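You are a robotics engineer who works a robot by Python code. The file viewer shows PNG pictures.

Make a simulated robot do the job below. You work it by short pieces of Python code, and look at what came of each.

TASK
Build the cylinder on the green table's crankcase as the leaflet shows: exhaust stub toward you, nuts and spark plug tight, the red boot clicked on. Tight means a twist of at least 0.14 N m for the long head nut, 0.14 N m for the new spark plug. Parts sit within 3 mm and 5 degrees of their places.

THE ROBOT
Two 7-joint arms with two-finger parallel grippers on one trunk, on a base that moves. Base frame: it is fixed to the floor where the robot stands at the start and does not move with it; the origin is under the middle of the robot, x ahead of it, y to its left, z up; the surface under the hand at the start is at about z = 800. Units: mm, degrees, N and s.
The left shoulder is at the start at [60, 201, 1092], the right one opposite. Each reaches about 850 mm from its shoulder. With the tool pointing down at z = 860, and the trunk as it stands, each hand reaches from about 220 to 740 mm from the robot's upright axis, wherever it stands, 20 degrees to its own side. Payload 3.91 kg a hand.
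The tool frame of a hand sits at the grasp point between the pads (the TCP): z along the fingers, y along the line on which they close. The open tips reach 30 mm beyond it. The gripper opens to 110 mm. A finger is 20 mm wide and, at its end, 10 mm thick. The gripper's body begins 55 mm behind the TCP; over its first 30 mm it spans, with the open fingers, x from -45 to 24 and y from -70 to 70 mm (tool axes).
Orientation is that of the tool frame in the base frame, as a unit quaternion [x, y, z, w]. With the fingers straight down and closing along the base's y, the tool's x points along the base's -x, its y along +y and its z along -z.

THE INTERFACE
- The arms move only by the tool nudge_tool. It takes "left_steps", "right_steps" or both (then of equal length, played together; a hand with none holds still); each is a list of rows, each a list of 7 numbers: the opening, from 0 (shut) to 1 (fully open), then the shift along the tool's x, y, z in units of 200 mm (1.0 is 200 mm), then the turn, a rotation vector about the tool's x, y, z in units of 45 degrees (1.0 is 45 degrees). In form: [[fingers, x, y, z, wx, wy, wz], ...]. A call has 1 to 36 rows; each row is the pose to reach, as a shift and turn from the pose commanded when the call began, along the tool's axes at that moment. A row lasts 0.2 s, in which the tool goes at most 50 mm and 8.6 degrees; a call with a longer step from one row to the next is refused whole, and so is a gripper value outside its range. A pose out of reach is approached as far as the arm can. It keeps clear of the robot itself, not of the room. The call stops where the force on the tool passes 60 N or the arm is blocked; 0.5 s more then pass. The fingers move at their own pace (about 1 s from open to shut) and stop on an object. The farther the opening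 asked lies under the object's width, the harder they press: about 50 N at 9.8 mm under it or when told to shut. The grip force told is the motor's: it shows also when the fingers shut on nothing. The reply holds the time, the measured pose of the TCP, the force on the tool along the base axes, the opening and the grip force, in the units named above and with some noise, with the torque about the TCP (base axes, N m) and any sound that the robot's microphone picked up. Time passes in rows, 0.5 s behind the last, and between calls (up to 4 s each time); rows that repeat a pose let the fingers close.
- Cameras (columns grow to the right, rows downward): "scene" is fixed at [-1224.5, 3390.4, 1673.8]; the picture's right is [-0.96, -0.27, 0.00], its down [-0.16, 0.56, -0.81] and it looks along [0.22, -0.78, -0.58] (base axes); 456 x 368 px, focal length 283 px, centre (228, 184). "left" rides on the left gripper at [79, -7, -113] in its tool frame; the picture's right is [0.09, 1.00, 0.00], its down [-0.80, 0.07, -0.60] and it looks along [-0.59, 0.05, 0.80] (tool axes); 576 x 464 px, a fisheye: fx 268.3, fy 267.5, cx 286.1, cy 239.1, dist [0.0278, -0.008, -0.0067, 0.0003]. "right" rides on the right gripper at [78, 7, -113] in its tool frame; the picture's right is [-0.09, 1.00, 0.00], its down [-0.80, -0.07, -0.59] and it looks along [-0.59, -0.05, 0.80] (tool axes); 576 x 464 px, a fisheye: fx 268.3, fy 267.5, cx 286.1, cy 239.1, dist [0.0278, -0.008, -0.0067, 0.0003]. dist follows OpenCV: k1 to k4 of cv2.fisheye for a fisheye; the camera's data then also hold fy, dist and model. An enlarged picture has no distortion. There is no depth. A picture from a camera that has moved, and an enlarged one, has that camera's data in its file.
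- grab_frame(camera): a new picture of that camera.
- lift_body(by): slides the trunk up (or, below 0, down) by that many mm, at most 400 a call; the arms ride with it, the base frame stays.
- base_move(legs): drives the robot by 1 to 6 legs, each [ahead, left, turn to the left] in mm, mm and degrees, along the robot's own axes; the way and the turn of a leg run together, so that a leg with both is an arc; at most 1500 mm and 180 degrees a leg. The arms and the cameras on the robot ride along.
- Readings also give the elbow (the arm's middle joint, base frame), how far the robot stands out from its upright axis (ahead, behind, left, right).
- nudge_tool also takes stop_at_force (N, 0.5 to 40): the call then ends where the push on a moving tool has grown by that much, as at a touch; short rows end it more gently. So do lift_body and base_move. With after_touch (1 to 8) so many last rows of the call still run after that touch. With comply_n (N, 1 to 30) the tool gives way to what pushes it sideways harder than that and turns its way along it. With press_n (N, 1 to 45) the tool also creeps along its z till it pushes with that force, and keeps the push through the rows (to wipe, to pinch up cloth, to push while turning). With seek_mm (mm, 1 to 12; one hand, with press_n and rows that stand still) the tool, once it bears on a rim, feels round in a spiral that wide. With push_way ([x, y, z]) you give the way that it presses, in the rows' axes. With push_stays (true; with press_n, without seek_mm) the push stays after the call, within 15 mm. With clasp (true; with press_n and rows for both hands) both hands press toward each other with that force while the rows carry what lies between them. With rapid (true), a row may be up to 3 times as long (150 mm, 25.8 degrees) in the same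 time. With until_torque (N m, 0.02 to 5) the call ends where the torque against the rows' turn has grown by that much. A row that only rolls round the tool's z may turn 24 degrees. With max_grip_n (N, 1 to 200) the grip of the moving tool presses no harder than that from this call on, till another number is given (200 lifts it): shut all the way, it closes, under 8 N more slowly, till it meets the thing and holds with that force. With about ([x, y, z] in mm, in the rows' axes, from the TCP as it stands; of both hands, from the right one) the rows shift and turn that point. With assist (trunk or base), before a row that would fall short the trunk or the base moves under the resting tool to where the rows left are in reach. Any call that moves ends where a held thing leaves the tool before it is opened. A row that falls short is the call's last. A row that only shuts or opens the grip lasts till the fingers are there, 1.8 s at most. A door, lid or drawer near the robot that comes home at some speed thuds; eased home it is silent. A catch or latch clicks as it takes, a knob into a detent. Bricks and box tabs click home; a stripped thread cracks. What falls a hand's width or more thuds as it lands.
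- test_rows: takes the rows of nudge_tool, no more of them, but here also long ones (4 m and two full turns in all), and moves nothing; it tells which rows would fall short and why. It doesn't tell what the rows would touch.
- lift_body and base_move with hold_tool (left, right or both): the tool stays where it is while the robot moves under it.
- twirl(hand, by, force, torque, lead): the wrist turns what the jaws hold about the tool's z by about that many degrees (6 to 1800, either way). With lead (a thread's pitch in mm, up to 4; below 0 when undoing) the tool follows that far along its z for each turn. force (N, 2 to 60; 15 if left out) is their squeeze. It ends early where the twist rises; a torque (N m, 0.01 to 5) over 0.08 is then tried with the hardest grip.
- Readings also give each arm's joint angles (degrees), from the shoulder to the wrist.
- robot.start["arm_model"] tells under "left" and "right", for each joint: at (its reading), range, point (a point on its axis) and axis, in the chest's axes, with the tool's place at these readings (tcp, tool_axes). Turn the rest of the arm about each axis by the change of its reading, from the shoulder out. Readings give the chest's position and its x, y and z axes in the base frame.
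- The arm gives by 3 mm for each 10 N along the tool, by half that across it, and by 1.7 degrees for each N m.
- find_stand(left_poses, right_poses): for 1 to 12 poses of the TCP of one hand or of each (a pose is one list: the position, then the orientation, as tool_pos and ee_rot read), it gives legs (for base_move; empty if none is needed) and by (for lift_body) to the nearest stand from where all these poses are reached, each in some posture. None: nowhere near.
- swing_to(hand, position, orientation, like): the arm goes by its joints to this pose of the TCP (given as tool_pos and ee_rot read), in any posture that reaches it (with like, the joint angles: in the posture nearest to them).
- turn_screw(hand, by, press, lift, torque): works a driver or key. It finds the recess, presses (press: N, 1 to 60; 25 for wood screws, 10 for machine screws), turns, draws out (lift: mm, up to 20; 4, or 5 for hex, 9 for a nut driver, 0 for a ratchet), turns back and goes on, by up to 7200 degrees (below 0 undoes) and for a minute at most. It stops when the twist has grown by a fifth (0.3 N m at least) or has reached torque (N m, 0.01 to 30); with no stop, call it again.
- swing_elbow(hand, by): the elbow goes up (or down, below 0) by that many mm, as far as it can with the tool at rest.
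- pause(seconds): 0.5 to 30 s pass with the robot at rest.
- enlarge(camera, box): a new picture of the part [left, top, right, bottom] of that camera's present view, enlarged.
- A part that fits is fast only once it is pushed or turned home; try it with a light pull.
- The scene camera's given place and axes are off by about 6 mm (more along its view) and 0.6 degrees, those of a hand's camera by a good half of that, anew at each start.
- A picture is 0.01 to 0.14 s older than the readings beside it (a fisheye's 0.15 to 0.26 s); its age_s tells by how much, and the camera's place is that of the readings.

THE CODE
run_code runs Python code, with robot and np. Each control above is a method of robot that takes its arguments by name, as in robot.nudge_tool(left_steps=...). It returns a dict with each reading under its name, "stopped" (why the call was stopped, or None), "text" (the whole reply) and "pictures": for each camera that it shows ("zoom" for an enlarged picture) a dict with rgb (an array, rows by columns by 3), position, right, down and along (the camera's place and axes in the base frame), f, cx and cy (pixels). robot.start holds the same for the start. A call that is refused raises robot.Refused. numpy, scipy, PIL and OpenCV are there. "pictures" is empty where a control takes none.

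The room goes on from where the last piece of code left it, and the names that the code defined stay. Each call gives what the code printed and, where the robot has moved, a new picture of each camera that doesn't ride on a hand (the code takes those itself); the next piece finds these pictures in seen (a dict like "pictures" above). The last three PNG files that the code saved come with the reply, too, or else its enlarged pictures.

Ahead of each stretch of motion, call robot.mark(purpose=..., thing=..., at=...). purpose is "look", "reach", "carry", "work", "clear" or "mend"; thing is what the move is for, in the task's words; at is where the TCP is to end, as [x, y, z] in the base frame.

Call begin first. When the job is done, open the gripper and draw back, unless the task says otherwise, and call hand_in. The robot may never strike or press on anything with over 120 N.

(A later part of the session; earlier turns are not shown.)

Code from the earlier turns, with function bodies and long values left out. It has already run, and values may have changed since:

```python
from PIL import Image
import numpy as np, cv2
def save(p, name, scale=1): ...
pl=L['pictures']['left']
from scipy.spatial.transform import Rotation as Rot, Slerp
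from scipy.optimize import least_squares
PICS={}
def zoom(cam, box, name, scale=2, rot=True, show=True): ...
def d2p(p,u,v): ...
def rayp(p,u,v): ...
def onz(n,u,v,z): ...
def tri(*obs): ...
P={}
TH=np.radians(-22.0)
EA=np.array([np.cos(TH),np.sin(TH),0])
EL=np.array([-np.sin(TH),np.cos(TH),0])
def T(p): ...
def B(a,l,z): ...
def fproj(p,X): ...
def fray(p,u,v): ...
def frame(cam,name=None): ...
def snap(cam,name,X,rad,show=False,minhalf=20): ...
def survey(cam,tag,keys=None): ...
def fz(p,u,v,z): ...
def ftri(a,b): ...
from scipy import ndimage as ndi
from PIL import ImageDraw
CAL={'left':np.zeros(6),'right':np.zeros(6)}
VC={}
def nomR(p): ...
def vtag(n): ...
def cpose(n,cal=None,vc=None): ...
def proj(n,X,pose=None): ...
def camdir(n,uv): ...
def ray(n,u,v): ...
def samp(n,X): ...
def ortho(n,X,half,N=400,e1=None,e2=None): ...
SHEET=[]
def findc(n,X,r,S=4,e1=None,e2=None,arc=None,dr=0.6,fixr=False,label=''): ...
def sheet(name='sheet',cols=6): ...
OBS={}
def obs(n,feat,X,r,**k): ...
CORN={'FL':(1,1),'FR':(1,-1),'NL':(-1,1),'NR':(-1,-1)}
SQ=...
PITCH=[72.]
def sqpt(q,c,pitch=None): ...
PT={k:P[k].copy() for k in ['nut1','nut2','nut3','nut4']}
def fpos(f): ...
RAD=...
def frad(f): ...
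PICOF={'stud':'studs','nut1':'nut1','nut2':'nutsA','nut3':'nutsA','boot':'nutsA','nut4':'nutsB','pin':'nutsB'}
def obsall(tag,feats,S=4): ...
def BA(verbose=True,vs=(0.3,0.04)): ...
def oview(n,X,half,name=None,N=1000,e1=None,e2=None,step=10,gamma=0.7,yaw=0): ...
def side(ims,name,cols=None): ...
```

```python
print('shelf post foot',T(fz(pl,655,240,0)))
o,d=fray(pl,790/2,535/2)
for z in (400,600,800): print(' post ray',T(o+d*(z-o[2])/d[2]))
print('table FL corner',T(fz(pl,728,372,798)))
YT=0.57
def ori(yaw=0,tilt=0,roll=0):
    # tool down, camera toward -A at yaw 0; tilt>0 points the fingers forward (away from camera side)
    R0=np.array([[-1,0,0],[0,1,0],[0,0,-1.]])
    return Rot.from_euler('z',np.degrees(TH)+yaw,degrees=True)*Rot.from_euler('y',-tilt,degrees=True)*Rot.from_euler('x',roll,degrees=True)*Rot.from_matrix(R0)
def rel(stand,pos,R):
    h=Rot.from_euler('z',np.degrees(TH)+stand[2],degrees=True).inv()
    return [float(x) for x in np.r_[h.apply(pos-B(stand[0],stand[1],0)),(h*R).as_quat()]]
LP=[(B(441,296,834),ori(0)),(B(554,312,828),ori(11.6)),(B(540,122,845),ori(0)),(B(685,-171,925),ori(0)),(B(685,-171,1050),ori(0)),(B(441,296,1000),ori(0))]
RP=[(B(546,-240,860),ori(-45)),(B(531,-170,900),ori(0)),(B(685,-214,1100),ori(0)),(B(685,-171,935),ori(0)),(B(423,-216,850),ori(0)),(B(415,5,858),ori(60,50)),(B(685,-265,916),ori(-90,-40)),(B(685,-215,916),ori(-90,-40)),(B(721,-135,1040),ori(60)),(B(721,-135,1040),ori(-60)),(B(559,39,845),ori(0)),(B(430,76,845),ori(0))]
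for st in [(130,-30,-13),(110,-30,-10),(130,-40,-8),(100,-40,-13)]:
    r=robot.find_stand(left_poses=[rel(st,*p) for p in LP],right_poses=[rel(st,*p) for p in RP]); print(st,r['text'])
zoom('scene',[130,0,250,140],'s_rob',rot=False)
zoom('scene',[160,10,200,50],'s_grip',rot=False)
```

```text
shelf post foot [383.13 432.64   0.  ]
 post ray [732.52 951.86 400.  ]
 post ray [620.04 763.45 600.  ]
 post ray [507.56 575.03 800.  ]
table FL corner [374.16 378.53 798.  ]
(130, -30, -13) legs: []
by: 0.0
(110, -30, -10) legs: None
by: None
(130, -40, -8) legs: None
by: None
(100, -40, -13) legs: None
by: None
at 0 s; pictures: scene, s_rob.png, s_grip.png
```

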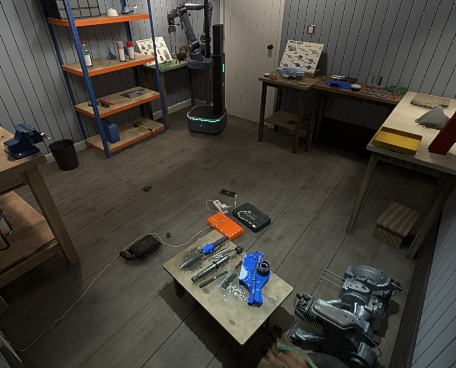

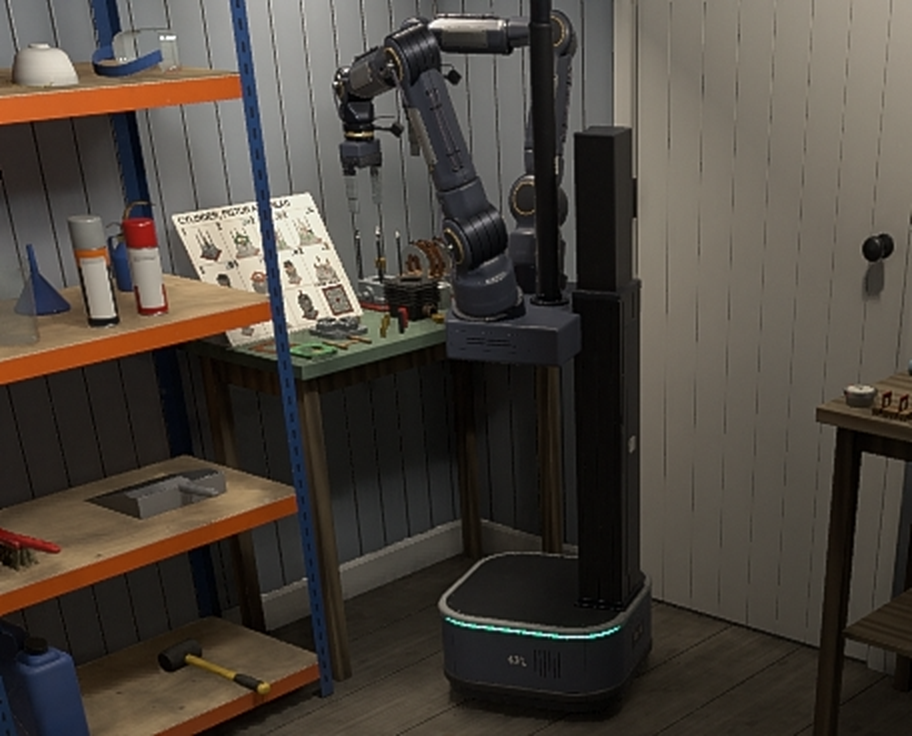

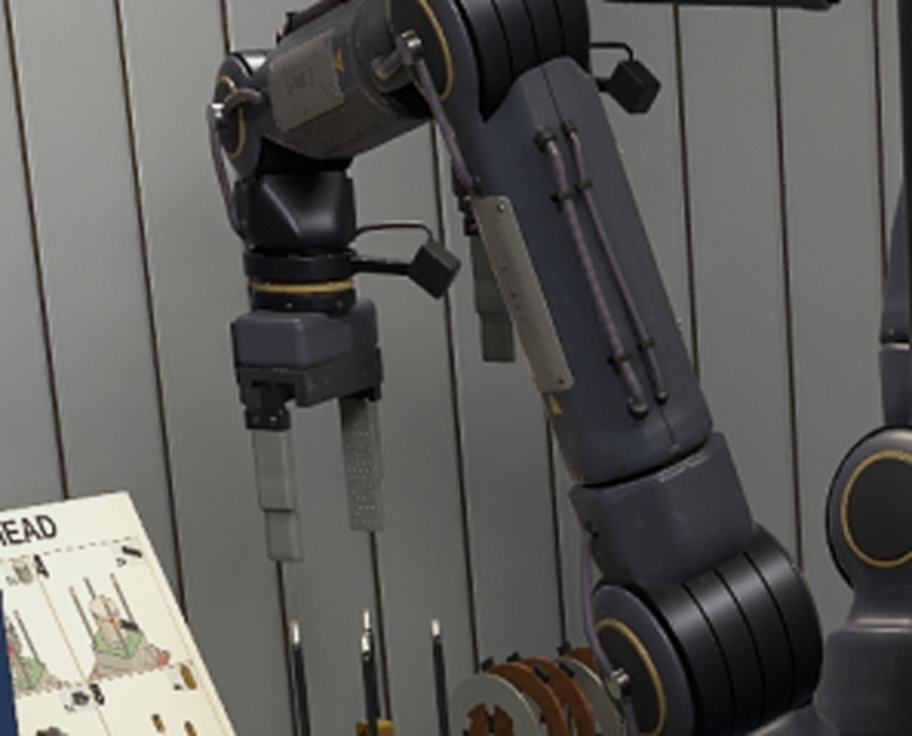

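```python
for st in [(110,-30,-10),(100,-40,-13),(150,-30,-13),(160,-60,-10)]:
    print(st)
    for h,PP in (('left',LP),('right',RP)):
        for i,p in enumerate(PP):
            r=robot.find_stand(**{h+'_poses':[rel(st,*p)]})
            if r['legs']!=[] or r['by']: print('  ',h,i,T(p[0]),r['legs'],r['by'])
AM=robot.start['arm_model']
for h in AM:
    pt=np.array(AM[h]['point']); print(np.linalg.norm(pt[3]-pt[1]),np.linalg.norm(pt[5]-pt[3]),np.linalg.norm(AM[h]['tcp']-pt[5]))
# trunk box corners from the scene picture (left side plane y~215)
for uv in [(447,318),(447,357),(565,322),(565,365),(441,605)]:
    o,d=ray('s_rob',*uv); print([o+d*(y-o[1])/d[1] for y in (200,)])
print(proj('s_rob',[373.5,53.3,1104])*2, proj('s_rob',B(374,378.5,798))*2, proj('s_rob',[60,201,1092])*2)
```

```text
(110, -30, -10)
   left 3 [ 685. -171.  925.] [[75.0, 0.0, 0.0]] 0.0
   left 4 [ 685. -171. 1050.] [[75.0, -75.0, 0.0]] 0.0
   right 2 [ 685. -214. 1100.] [[75.0, 75.0, 0.0]] 0.0
   right 3 [ 685. -171.  935.] [[75.0, 0.0, 0.0]] 0.0
   right 6 [ 685. -265.  916.] [[75.0, 0.0, 0.0]] 0.0
   right 7 [ 685. -215.  916.] [[75.0, 0.0, 0.0]] 0.0
   right 8 [ 721. -135. 1040.] [[150.0, 0.0, 0.0]] 0.0
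   right 9 [ 721. -135. 1040.] [[150.0, 0.0, 0.0]] 0.0
   right 10 [559.  39. 845.] [[0.0, 0.0, 15.0]] 0.0
(100, -40, -13)
   left 3 [ 685. -171.  925.] [[75.0, 0.0, 0.0]] 0.0
   left 4 [ 685. -171. 1050.] [[75.0, -75.0, 0.0]] 0.0
   right 2 [ 685. -214. 1100.] [[150.0, 0.0, 0.0]] 0.0
   right 3 [ 685. -171.  935.] [[75.0, 0.0, 0.0]] 0.0
   right 6 [ 685. -265.  916.] [[75.0, 0.0, 0.0]] 0.0
   right 7 [ 685. -215.  916.] [[75.0, 0.0, 0.0]] 0.0
   right 8 [ 721. -135. 1040.] [[150.0, 0.0, 0.0]] 0.0
   right 9 [ 721. -135. 1040.] [[150.0, 0.0, 0.0]] 0.0
   right 10 [559.  39. 845.] [[75.0, 0.0, 0.0]] 0.0
(150, -30, -13)
   left 3 [ 685. -171.  925.] [[0.0, -75.0, 0.0]] 0.0
   left 4 [ 685. -171. 1050.] [[75.0, 0.0, 0.0]] 0.0
   right 2 [ 685. -214. 1100.] [[75.0, 0.0, 0.0]] 0.0
   right 3 [ 685. -171.  935.] [[0.0, 75.0, 0.0]] 0.0
   right 5 [415.   5. 858.] [] -100.0
   right 6 [ 685. -265.  916.] [[75.0, 0.0, 0.0]] 0.0
   right 7 [ 685. -215.  916.] [[75.0, 0.0, 0.0]] 0.0
   right 8 [ 721. -135. 1040.] [[75.0, 0.0, 0.0]] 0.0
   right 9 [ 721. -135. 1040.] [[75.0, 0.0, 0.0]] 0.0
(160, -60, -10)
   left 4 [ 685. -171. 1050.] [[75.0, 0.0, 0.0]] 0.0
   right 1 [ 531. -170.  900.] [[75.0, 0.0, 0.0]] 0.0
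   right 2 [ 685. -214. 1100.] [[75.0, 0.0, 0.0]] 0.0
   right 5 [415.   5. 858.] [] -100.0
   right 8 [ 721. -135. 1040.] [[75.0, 0.0, 0.0]] 0.0
   right 9 [ 721. -135. 1040.] [[75.0, 0.0, 0.0]] 0.0
   right 10 [559.  39. 845.] [[75.0, 0.0, 0.0]] 0.0
337.9968490977394 311.9770504380089 205.00031707292553
338.00263312583826 312.0636153094429 205.0009024370381
[array([147.85, 200.  , 940.34])]
[array([154.95, 200.  , 859.47])]
[array([-122.18,  200.  ,  948.03])]
[array([-118.91,  200.  ,  860.65])]
[array([221.46, 200.  , 280.36])]
[371.4  218.39] [310.51 376.69] [479.94 243.48]
at 0 s; pictures: scene
```

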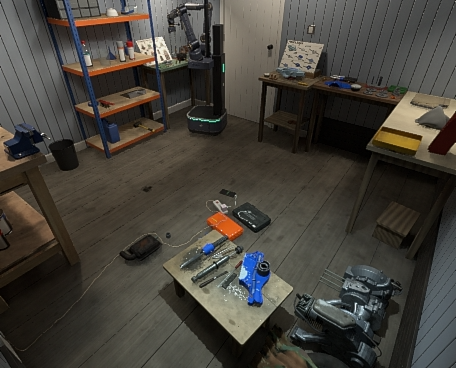

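```python
ST=dict(robot.start)
CMD={h:(np.array(ST[h+'_tool_pos'],float),Rot.from_quat(ST[h+'_ee_rot'])) for h in ('left','right')}
def row(h,pos,R,g,base=None):
    p0,R0=base or CMD[h]
    return [float(x) for x in np.r_[g,R0.inv().apply(pos-p0)/200,np.degrees((R0.inv()*R).as_rotvec())/45]]
for st in [(130,-30,-13),(150,-30,-13)]:
    print(st, robot.find_stand(left_poses=[rel(st,*p) for p in LP],right_poses=[rel(st,*p) for p in RP])['text'])
    for h,PP in (('left',LP),('right',RP)):
        for i,p in enumerate(PP):
            q=rel(st,*p)
            r=robot.test_rows(**{h+'_steps':[row(h,np.array(q[:3]),Rot.from_quat(q[3:]),1)]})
            print('  ',h,i,np.array(q[:3]),r['text'].replace('\n',' | '))
```

```text
(130, -30, -13) legs: []
by: 0.0
   left 0 [229.7 387.6 834. ] every row is in reach
   left 1 [336.2  428.61 828.  ] every row is in reach
   left 2 [365.3  240.33 845.  ] every row is in reach
   left 3 [572.49 -12.54 925.  ] every row is in reach
   left 4 [ 572.49  -12.54 1050.  ] every row is in reach
   left 5 [ 229.7  387.6 1000. ] every row is in reach
   right 0 [ 452.58 -111.04  860.  ] every row is in reach
   right 1 [422.22 -46.21 900.  ] every row is in reach
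   right 2 [ 582.17  -54.44 1100.  ] every row is in reach
   right 3 [572.49 -12.54 935.  ] every row is in reach
   right 4 [ 327.33 -115.32  850.  ] every row is in reach
   right 5 [269.82  98.21 858.  ] every row is in reach
   right 6 [ 593.64 -104.13  916.  ] every row is in reach
   right 7 [582.39 -55.41 916.  ] every row is in reach
   right 8 [ 599.47   30.64 1040.  ] every row is in reach
   right 9 [ 599.47   30.64 1040.  ] every row is in reach
   right 10 [402.48 163.74 845.  ] right hand would fall short: row 1 (row 1: the arm would meet the other arm; short by 290.0 mm and 7.0 degrees; another posture of the arm reaches the last pose; with assist the robot looks for a place from which the rows are in reach)
   right 11 [268.47 170.77 845.  ] every row is in reach
(150, -30, -13) legs: None
by: None
   left 0 [210.21 383.11 834.  ] every row is in reach
   left 1 [316.71 424.11 828.  ] every row is in reach
   left 2 [345.81 235.84 845.  ] every row is in reach
   left 3 [553.01 -17.04 925.  ] every row is in reach
   left 4 [ 553.01  -17.04 1050.  ] every row is in reach
   left 5 [ 210.21  383.11 1000.  ] every row is in reach
   right 0 [ 433.09 -115.54  860.  ] every row is in reach
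   right 1 [402.73 -50.71 900.  ] every row is in reach
   right 2 [ 562.68  -58.94 1100.  ] every row is in reach
   right 3 [553.01 -17.04 935.  ] every row is in reach
   right 4 [ 307.84 -119.82  850.  ] every row is in reach
   right 5 [250.33  93.71 858.  ] right hand would fall short: row 1 (row 1: the arm would meet the robot's body; short by 71.0 mm and 12.0 degrees; the last pose is in reach with the trunk moved by -100.0 mm; with assist the robot looks for a place from which the rows are in reach)
   right 6 [ 574.15 -108.63  916.  ] every row is in reach
   right 7 [562.9  -59.91 916.  ] every row is in reach
   right 8 [ 579.99   26.14 1040.  ] every row is in reach
   right 9 [ 579.99   26.14 1040.  ] every row is in reach
   right 10 [383.   159.24 845.  ] right hand would fall short: row 1 (row 1: the arm would meet the other arm; short by 285.0 mm and 7.0 degrees; another posture of the arm reaches the last pose; with assist the robot looks for a place from which the rows are in reach)
   right 11 [248.98 166.27 845.  ] every row is in reach
at 0 s; pictures: scene
```

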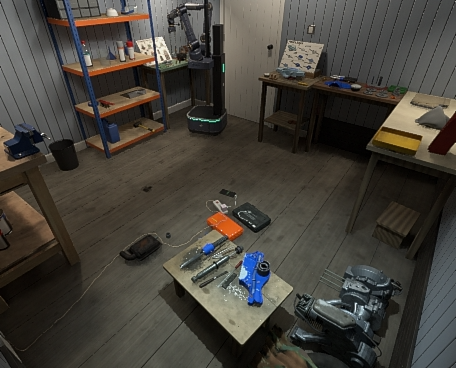

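```python
LOG=[]
def upd(r,quiet=False):
    ST.update({k:v for k,v in r.items() if k!='pictures'}); LOG.append({k:v for k,v in r.items() if k!='pictures'})
    if not quiet: print(r['text'])
    return r
robot.mark(purpose='reach',thing='crankcase on the green table',at=[float(x) for x in B(501,-62,1134)])
upd(robot.base_move(legs=[[124,-40,-35]]))
survey('left','L1'); survey('right','R1'); frame('left','fl'); frame('right','fr')
```

```text
time_s: 2.4
left_tool_pos: [443.9, -243.4, 1134.3]
left_ee_rot: [0.299, 0.954, 0.0, -0.001]
left_force: [-0.1, -0.1, -0.3]
left_moment: [-0.01, 0.01, -0.01]
left_grip_width: 110.0
left_finger_force: 0.0
left_joint angles: [-34.0, 18.1, 2.0, 98.3, -17.2, 76.4, 41.9]
left_elbow: [371.9, 54.0, 1413.3]
right_tool_pos: [251.9, -495.4, 1206.7]
right_ee_rot: [0.3, 0.954, 0.0, 0.0]
right_force: [0.5, 0.5, 0.0]
right_moment: [0.02, 0.01, 0.01]
right_grip_width: 109.8
right_finger_force: 0.0
right_joint angles: [8.7, -1.6, 18.1, 94.4, -19.3, 90.4, 9.9]
right_elbow: [-30.9, -363.2, 1408.2]
trunk travel left (down, up): [-536.0, 54.0]
robot x, y, heading: [107.0, -74.9, -34.5]
stands out: [427.0, 287.0, 326.0, 383.0]
chest position: [106.4, -75.5, 1092.1]
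chest axes: [[0.8217, -0.57, -0.0014], [0.57, 0.8217, 0.0005], [0.0008, -0.0012, 1.0]]
at 2 s; pictures: scene, fl.png, fr.png
```

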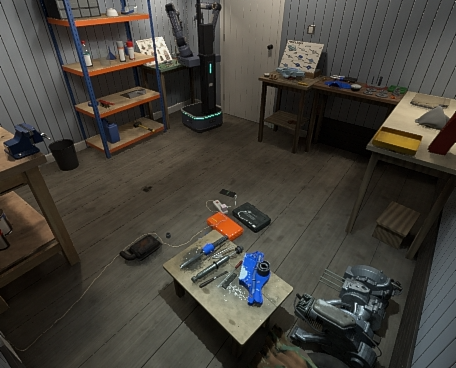

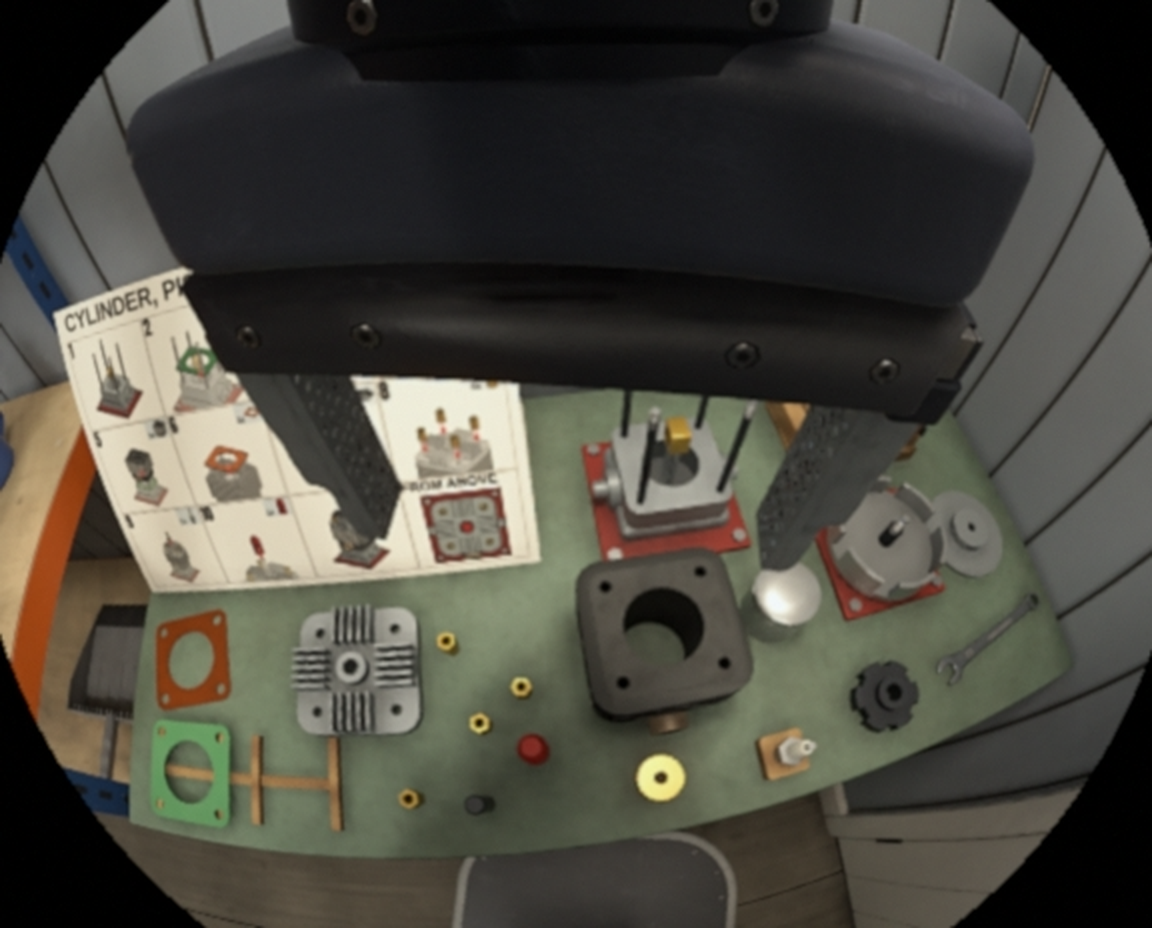

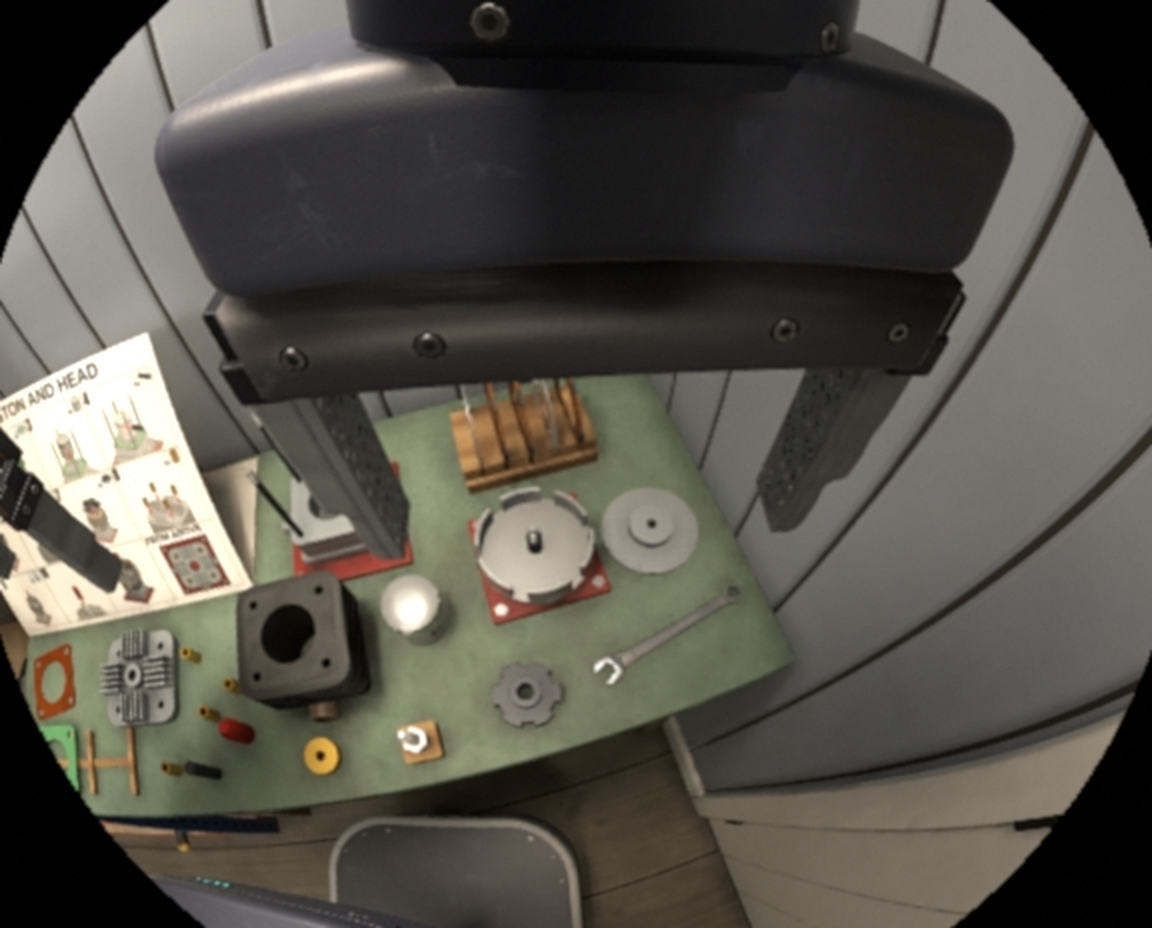

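```python
zoom('right',[15,178,90,250],'R1_leaf')
zoom('left',[25,150,160,300],'L1_leaf')
zoom('left',[60,245,150,298],'L1_leaf2')
BR=B(634,-46,798); TR=B(781,-44,1075); up=(TR-BR)/np.linalg.norm(TR-BR)
oview('R1_leaf',BR+up*225+EL*100,105,'R1_leaf',e1=-EL,e2=-up,step=500,gamma=1.3,N=1100)
```

```text
at 2 s; pictures: L1_leaf.png, L1_leaf2.png, R1_leaf.png
```

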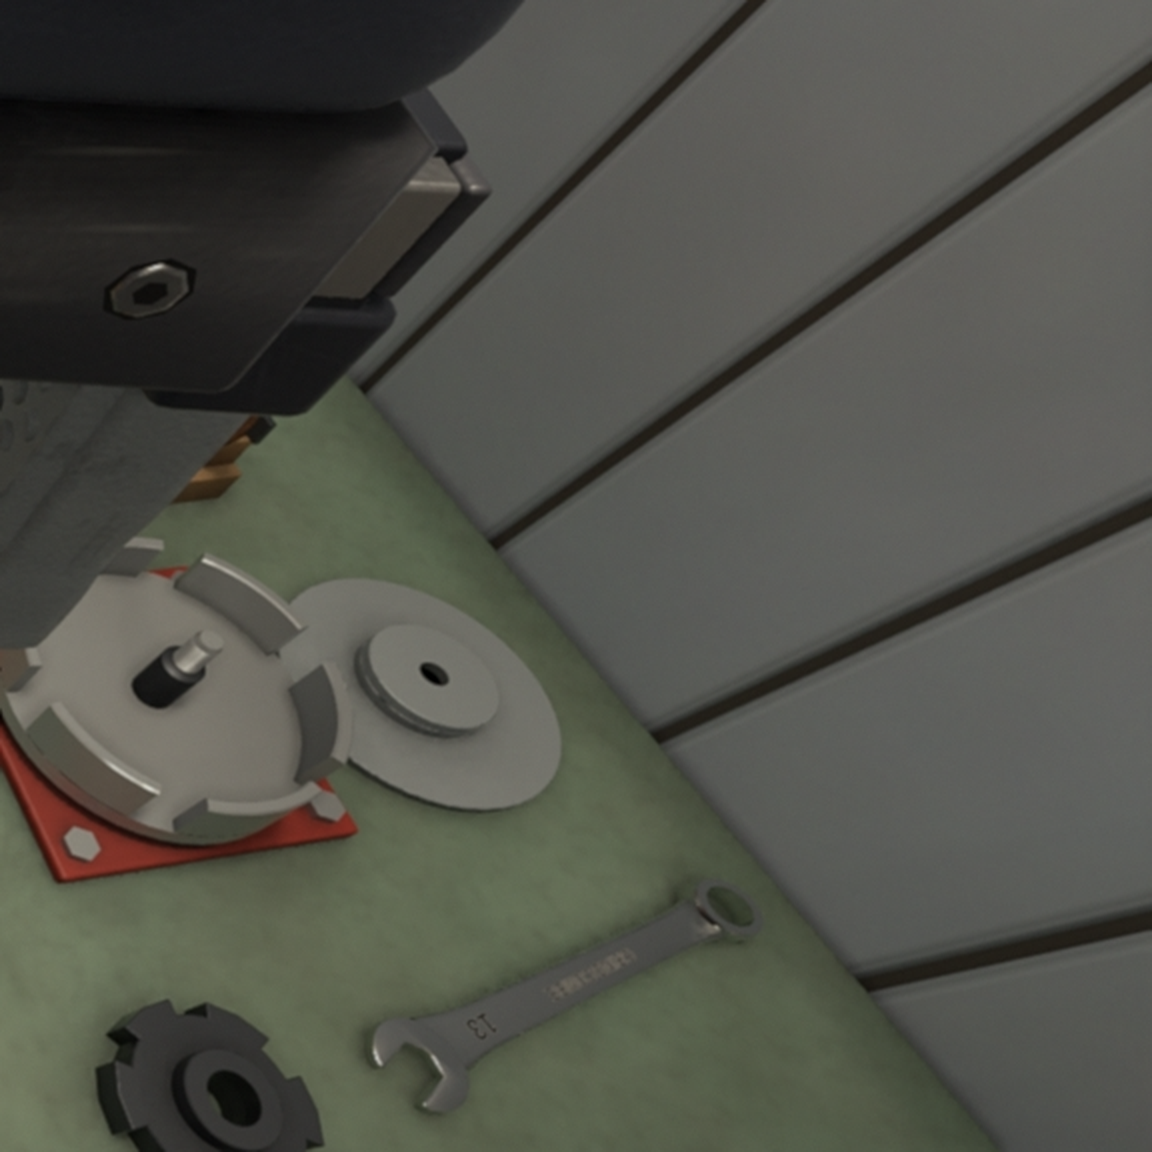

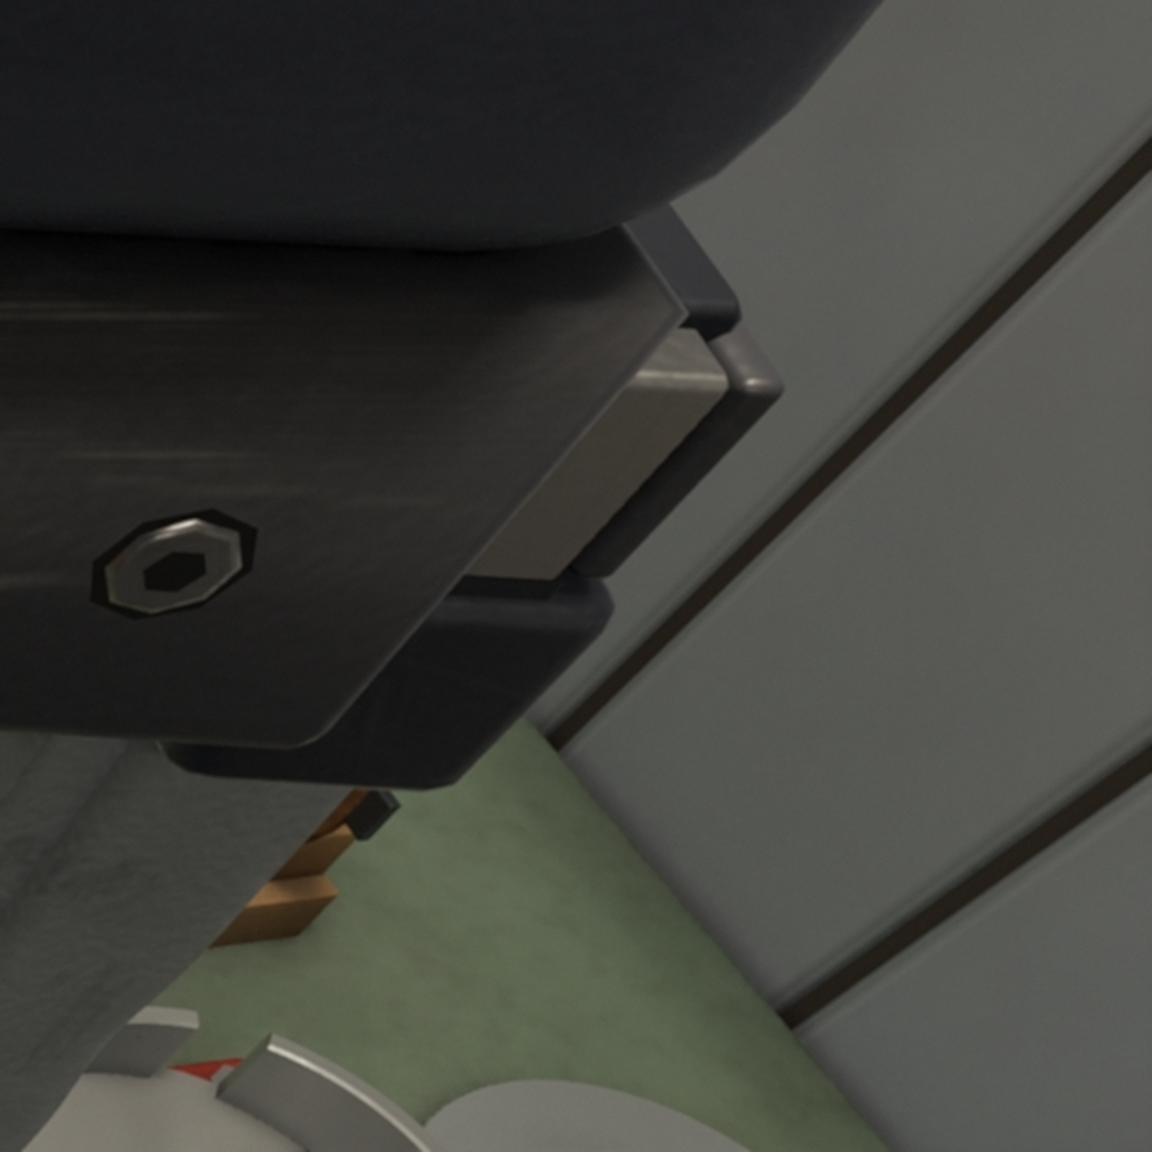

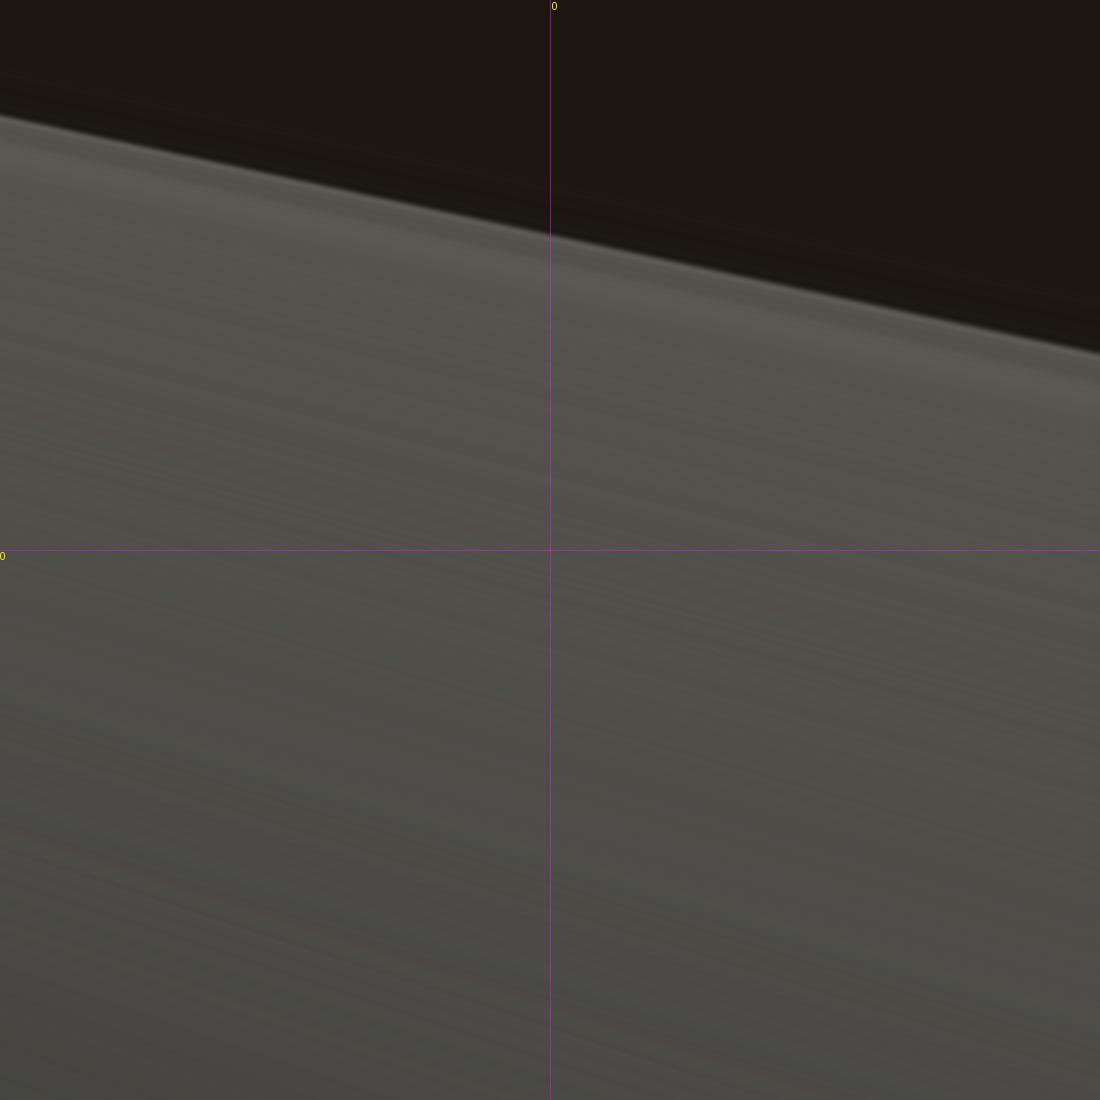

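```python
RAD.update({'green':4.75,'orange':4.75,'head':4.9,'cyl':4.63,'nut1':4.3,'nut2':4.3,'nut3':4.3,'nut4':4.3})
obsall('L1','stud.NL stud.NR cyl.FL cyl.FR cyl.NL cyl.NR head.NL head.NR head.FR head.FL green.FL green.FR green.NL green.NR orange.FL orange.FR orange.NL orange.NR nut1 nut2 nut3 nut4 pin boot plug',S=5)
sheet('s1')
obsall('R1','stud.NL cyl.FL cyl.FR cyl.NL cyl.NR head.NL head.NR head.FR nut1 nut2 nut3 nut4 pin boot plug',S=5)
sheet('s2')
Image.fromarray(PICS['R1_pist']['rgb']).resize((1152,1152),Image.LANCZOS).rotate(180).save('R1_pist.png')
```

```text
at 2 s; pictures: s1.png, s2.png, R1_pist.png
```

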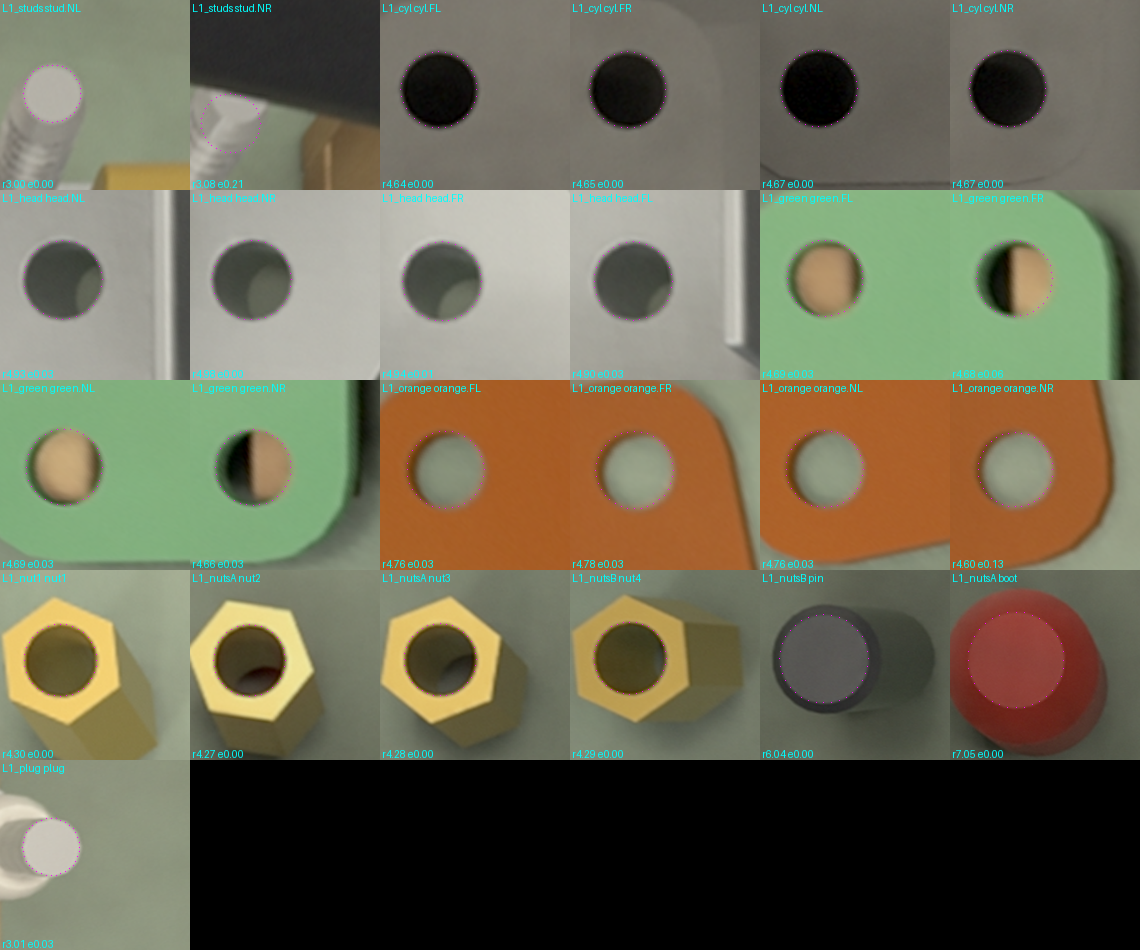

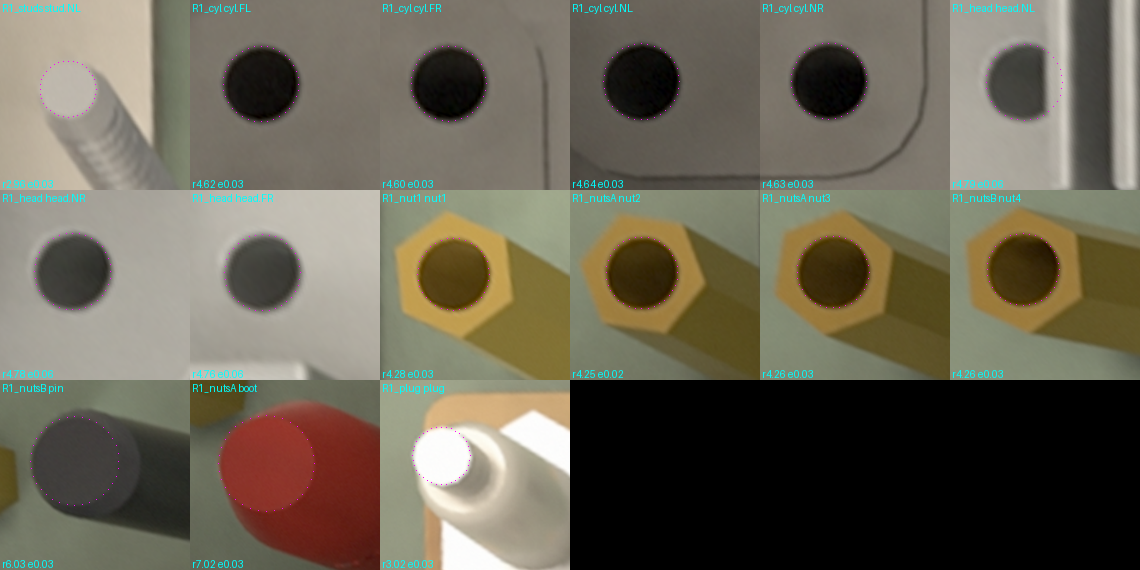

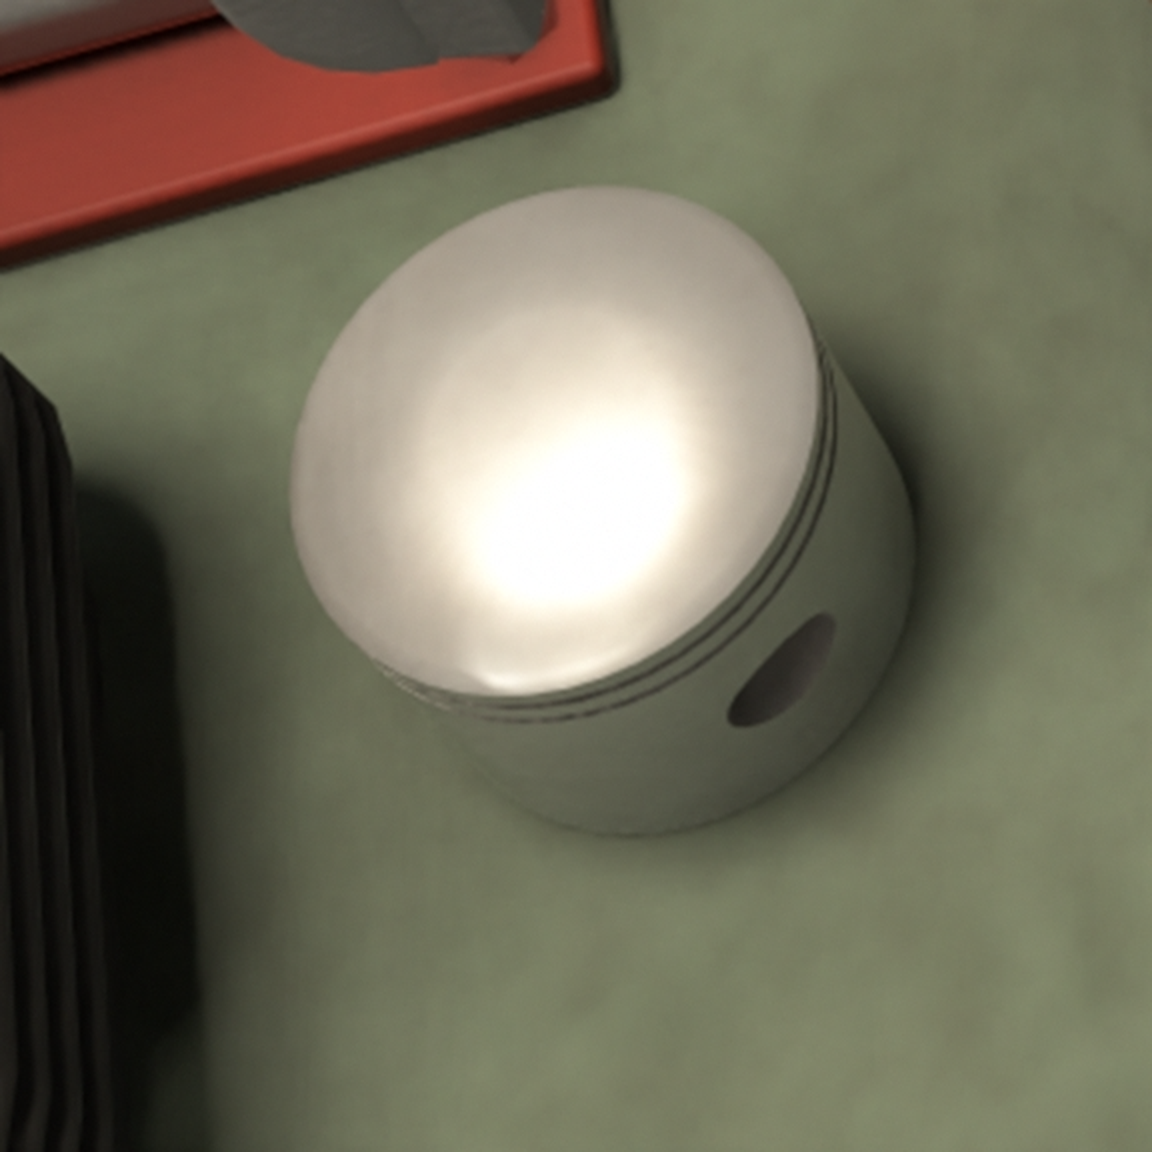

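```python
for k in [('L1','stud.NR'),('L1','orange.NR'),('R1','head.NL')]: del OBS[k]
BA()
def zoomd(cam,b,name,**k):  # box in the turned, doubled picture
    return zoom(cam,[576-b[2]/2,464-b[3]/2,576-b[0]/2,464-b[1]/2],name,**k)
zoomd('right',[35,360,180,500],'R1_leaf',show=False)
zoomd('left',[60,310,300,600],'L1_leaf',show=False)
oview('R1_leaf',BR+up*225+EL*100,105,'R1_leaf',e1=-EL,e2=-up,step=500,gamma=1.3,N=1100)
oview('L1_leaf',BR+up*145+EL*290,150,'L1_leaf',e1=-EL,e2=-up,step=500,gamma=1.3,N=1100)
```

```text
rms 0.058 worst [(('R1', 'head.FR'), np.float64(0.14)), (('R1', 'plug'), np.float64(0.12)), (('R1', 'stud.NL'), np.float64(0.12))] pitch 70.73 +-0.42
calL [-6.12  2.01  3.04  0.01  0.1   0.09] [1.95 2.14 2.4  0.06 0.13 0.16]
calR [-1.1  -0.05 -1.38  0.02  0.34 -0.51] [1.32 2.16 2.11 0.06 0.13 0.16]
  L0 [-0.12  0.   -0.14  0.    0.02 -0.01];  L1 [ 0.1  -0.13  0.12 -0.01 -0.02  0.01];  R0 [ 0.24  0.01 -0.4  -0.02 -0.01  0.  ];  R1 [-0.21  0.12  0.41  0.02  0.    0.01];
cyl [ 531.34 -126.96  887.95    0.78] [2.98 1.94 3.3  0.2 ]
green [440.91 291.07 814.37   0.77] [2.93 3.46 3.66 0.21]
head [539.3  119.25 817.38   0.77] [3.18 2.8  3.63 0.21]
orange [551.9  306.77 805.3   11.78] [3.5  3.74 3.7  0.21]
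stud [ 683.3  -169.81  978.87    0.79] [3.86 2.37 2.93 0.21]
boot [463.93 -24.26 847.18] [2.82 1.76 3.48]
nut1 [557.71  37.52 827.43] [3.47 2.14 3.58]
nut2 [514.34 -19.95 827.43] [3.11 1.91 3.58]
nut3 [488.2   14.66 827.43] [3.04 1.9  3.58]
nut4 [431.13  73.79 827.44] [2.87 1.95 3.58]
pin [424.85  18.55 855.27] [2.7  1.76 3.45]
plug [ 424.97 -215.1   874.9 ] [2.3  1.61 3.36]
at 2 s; pictures: R1_leaf.png, L1_leaf.png
```

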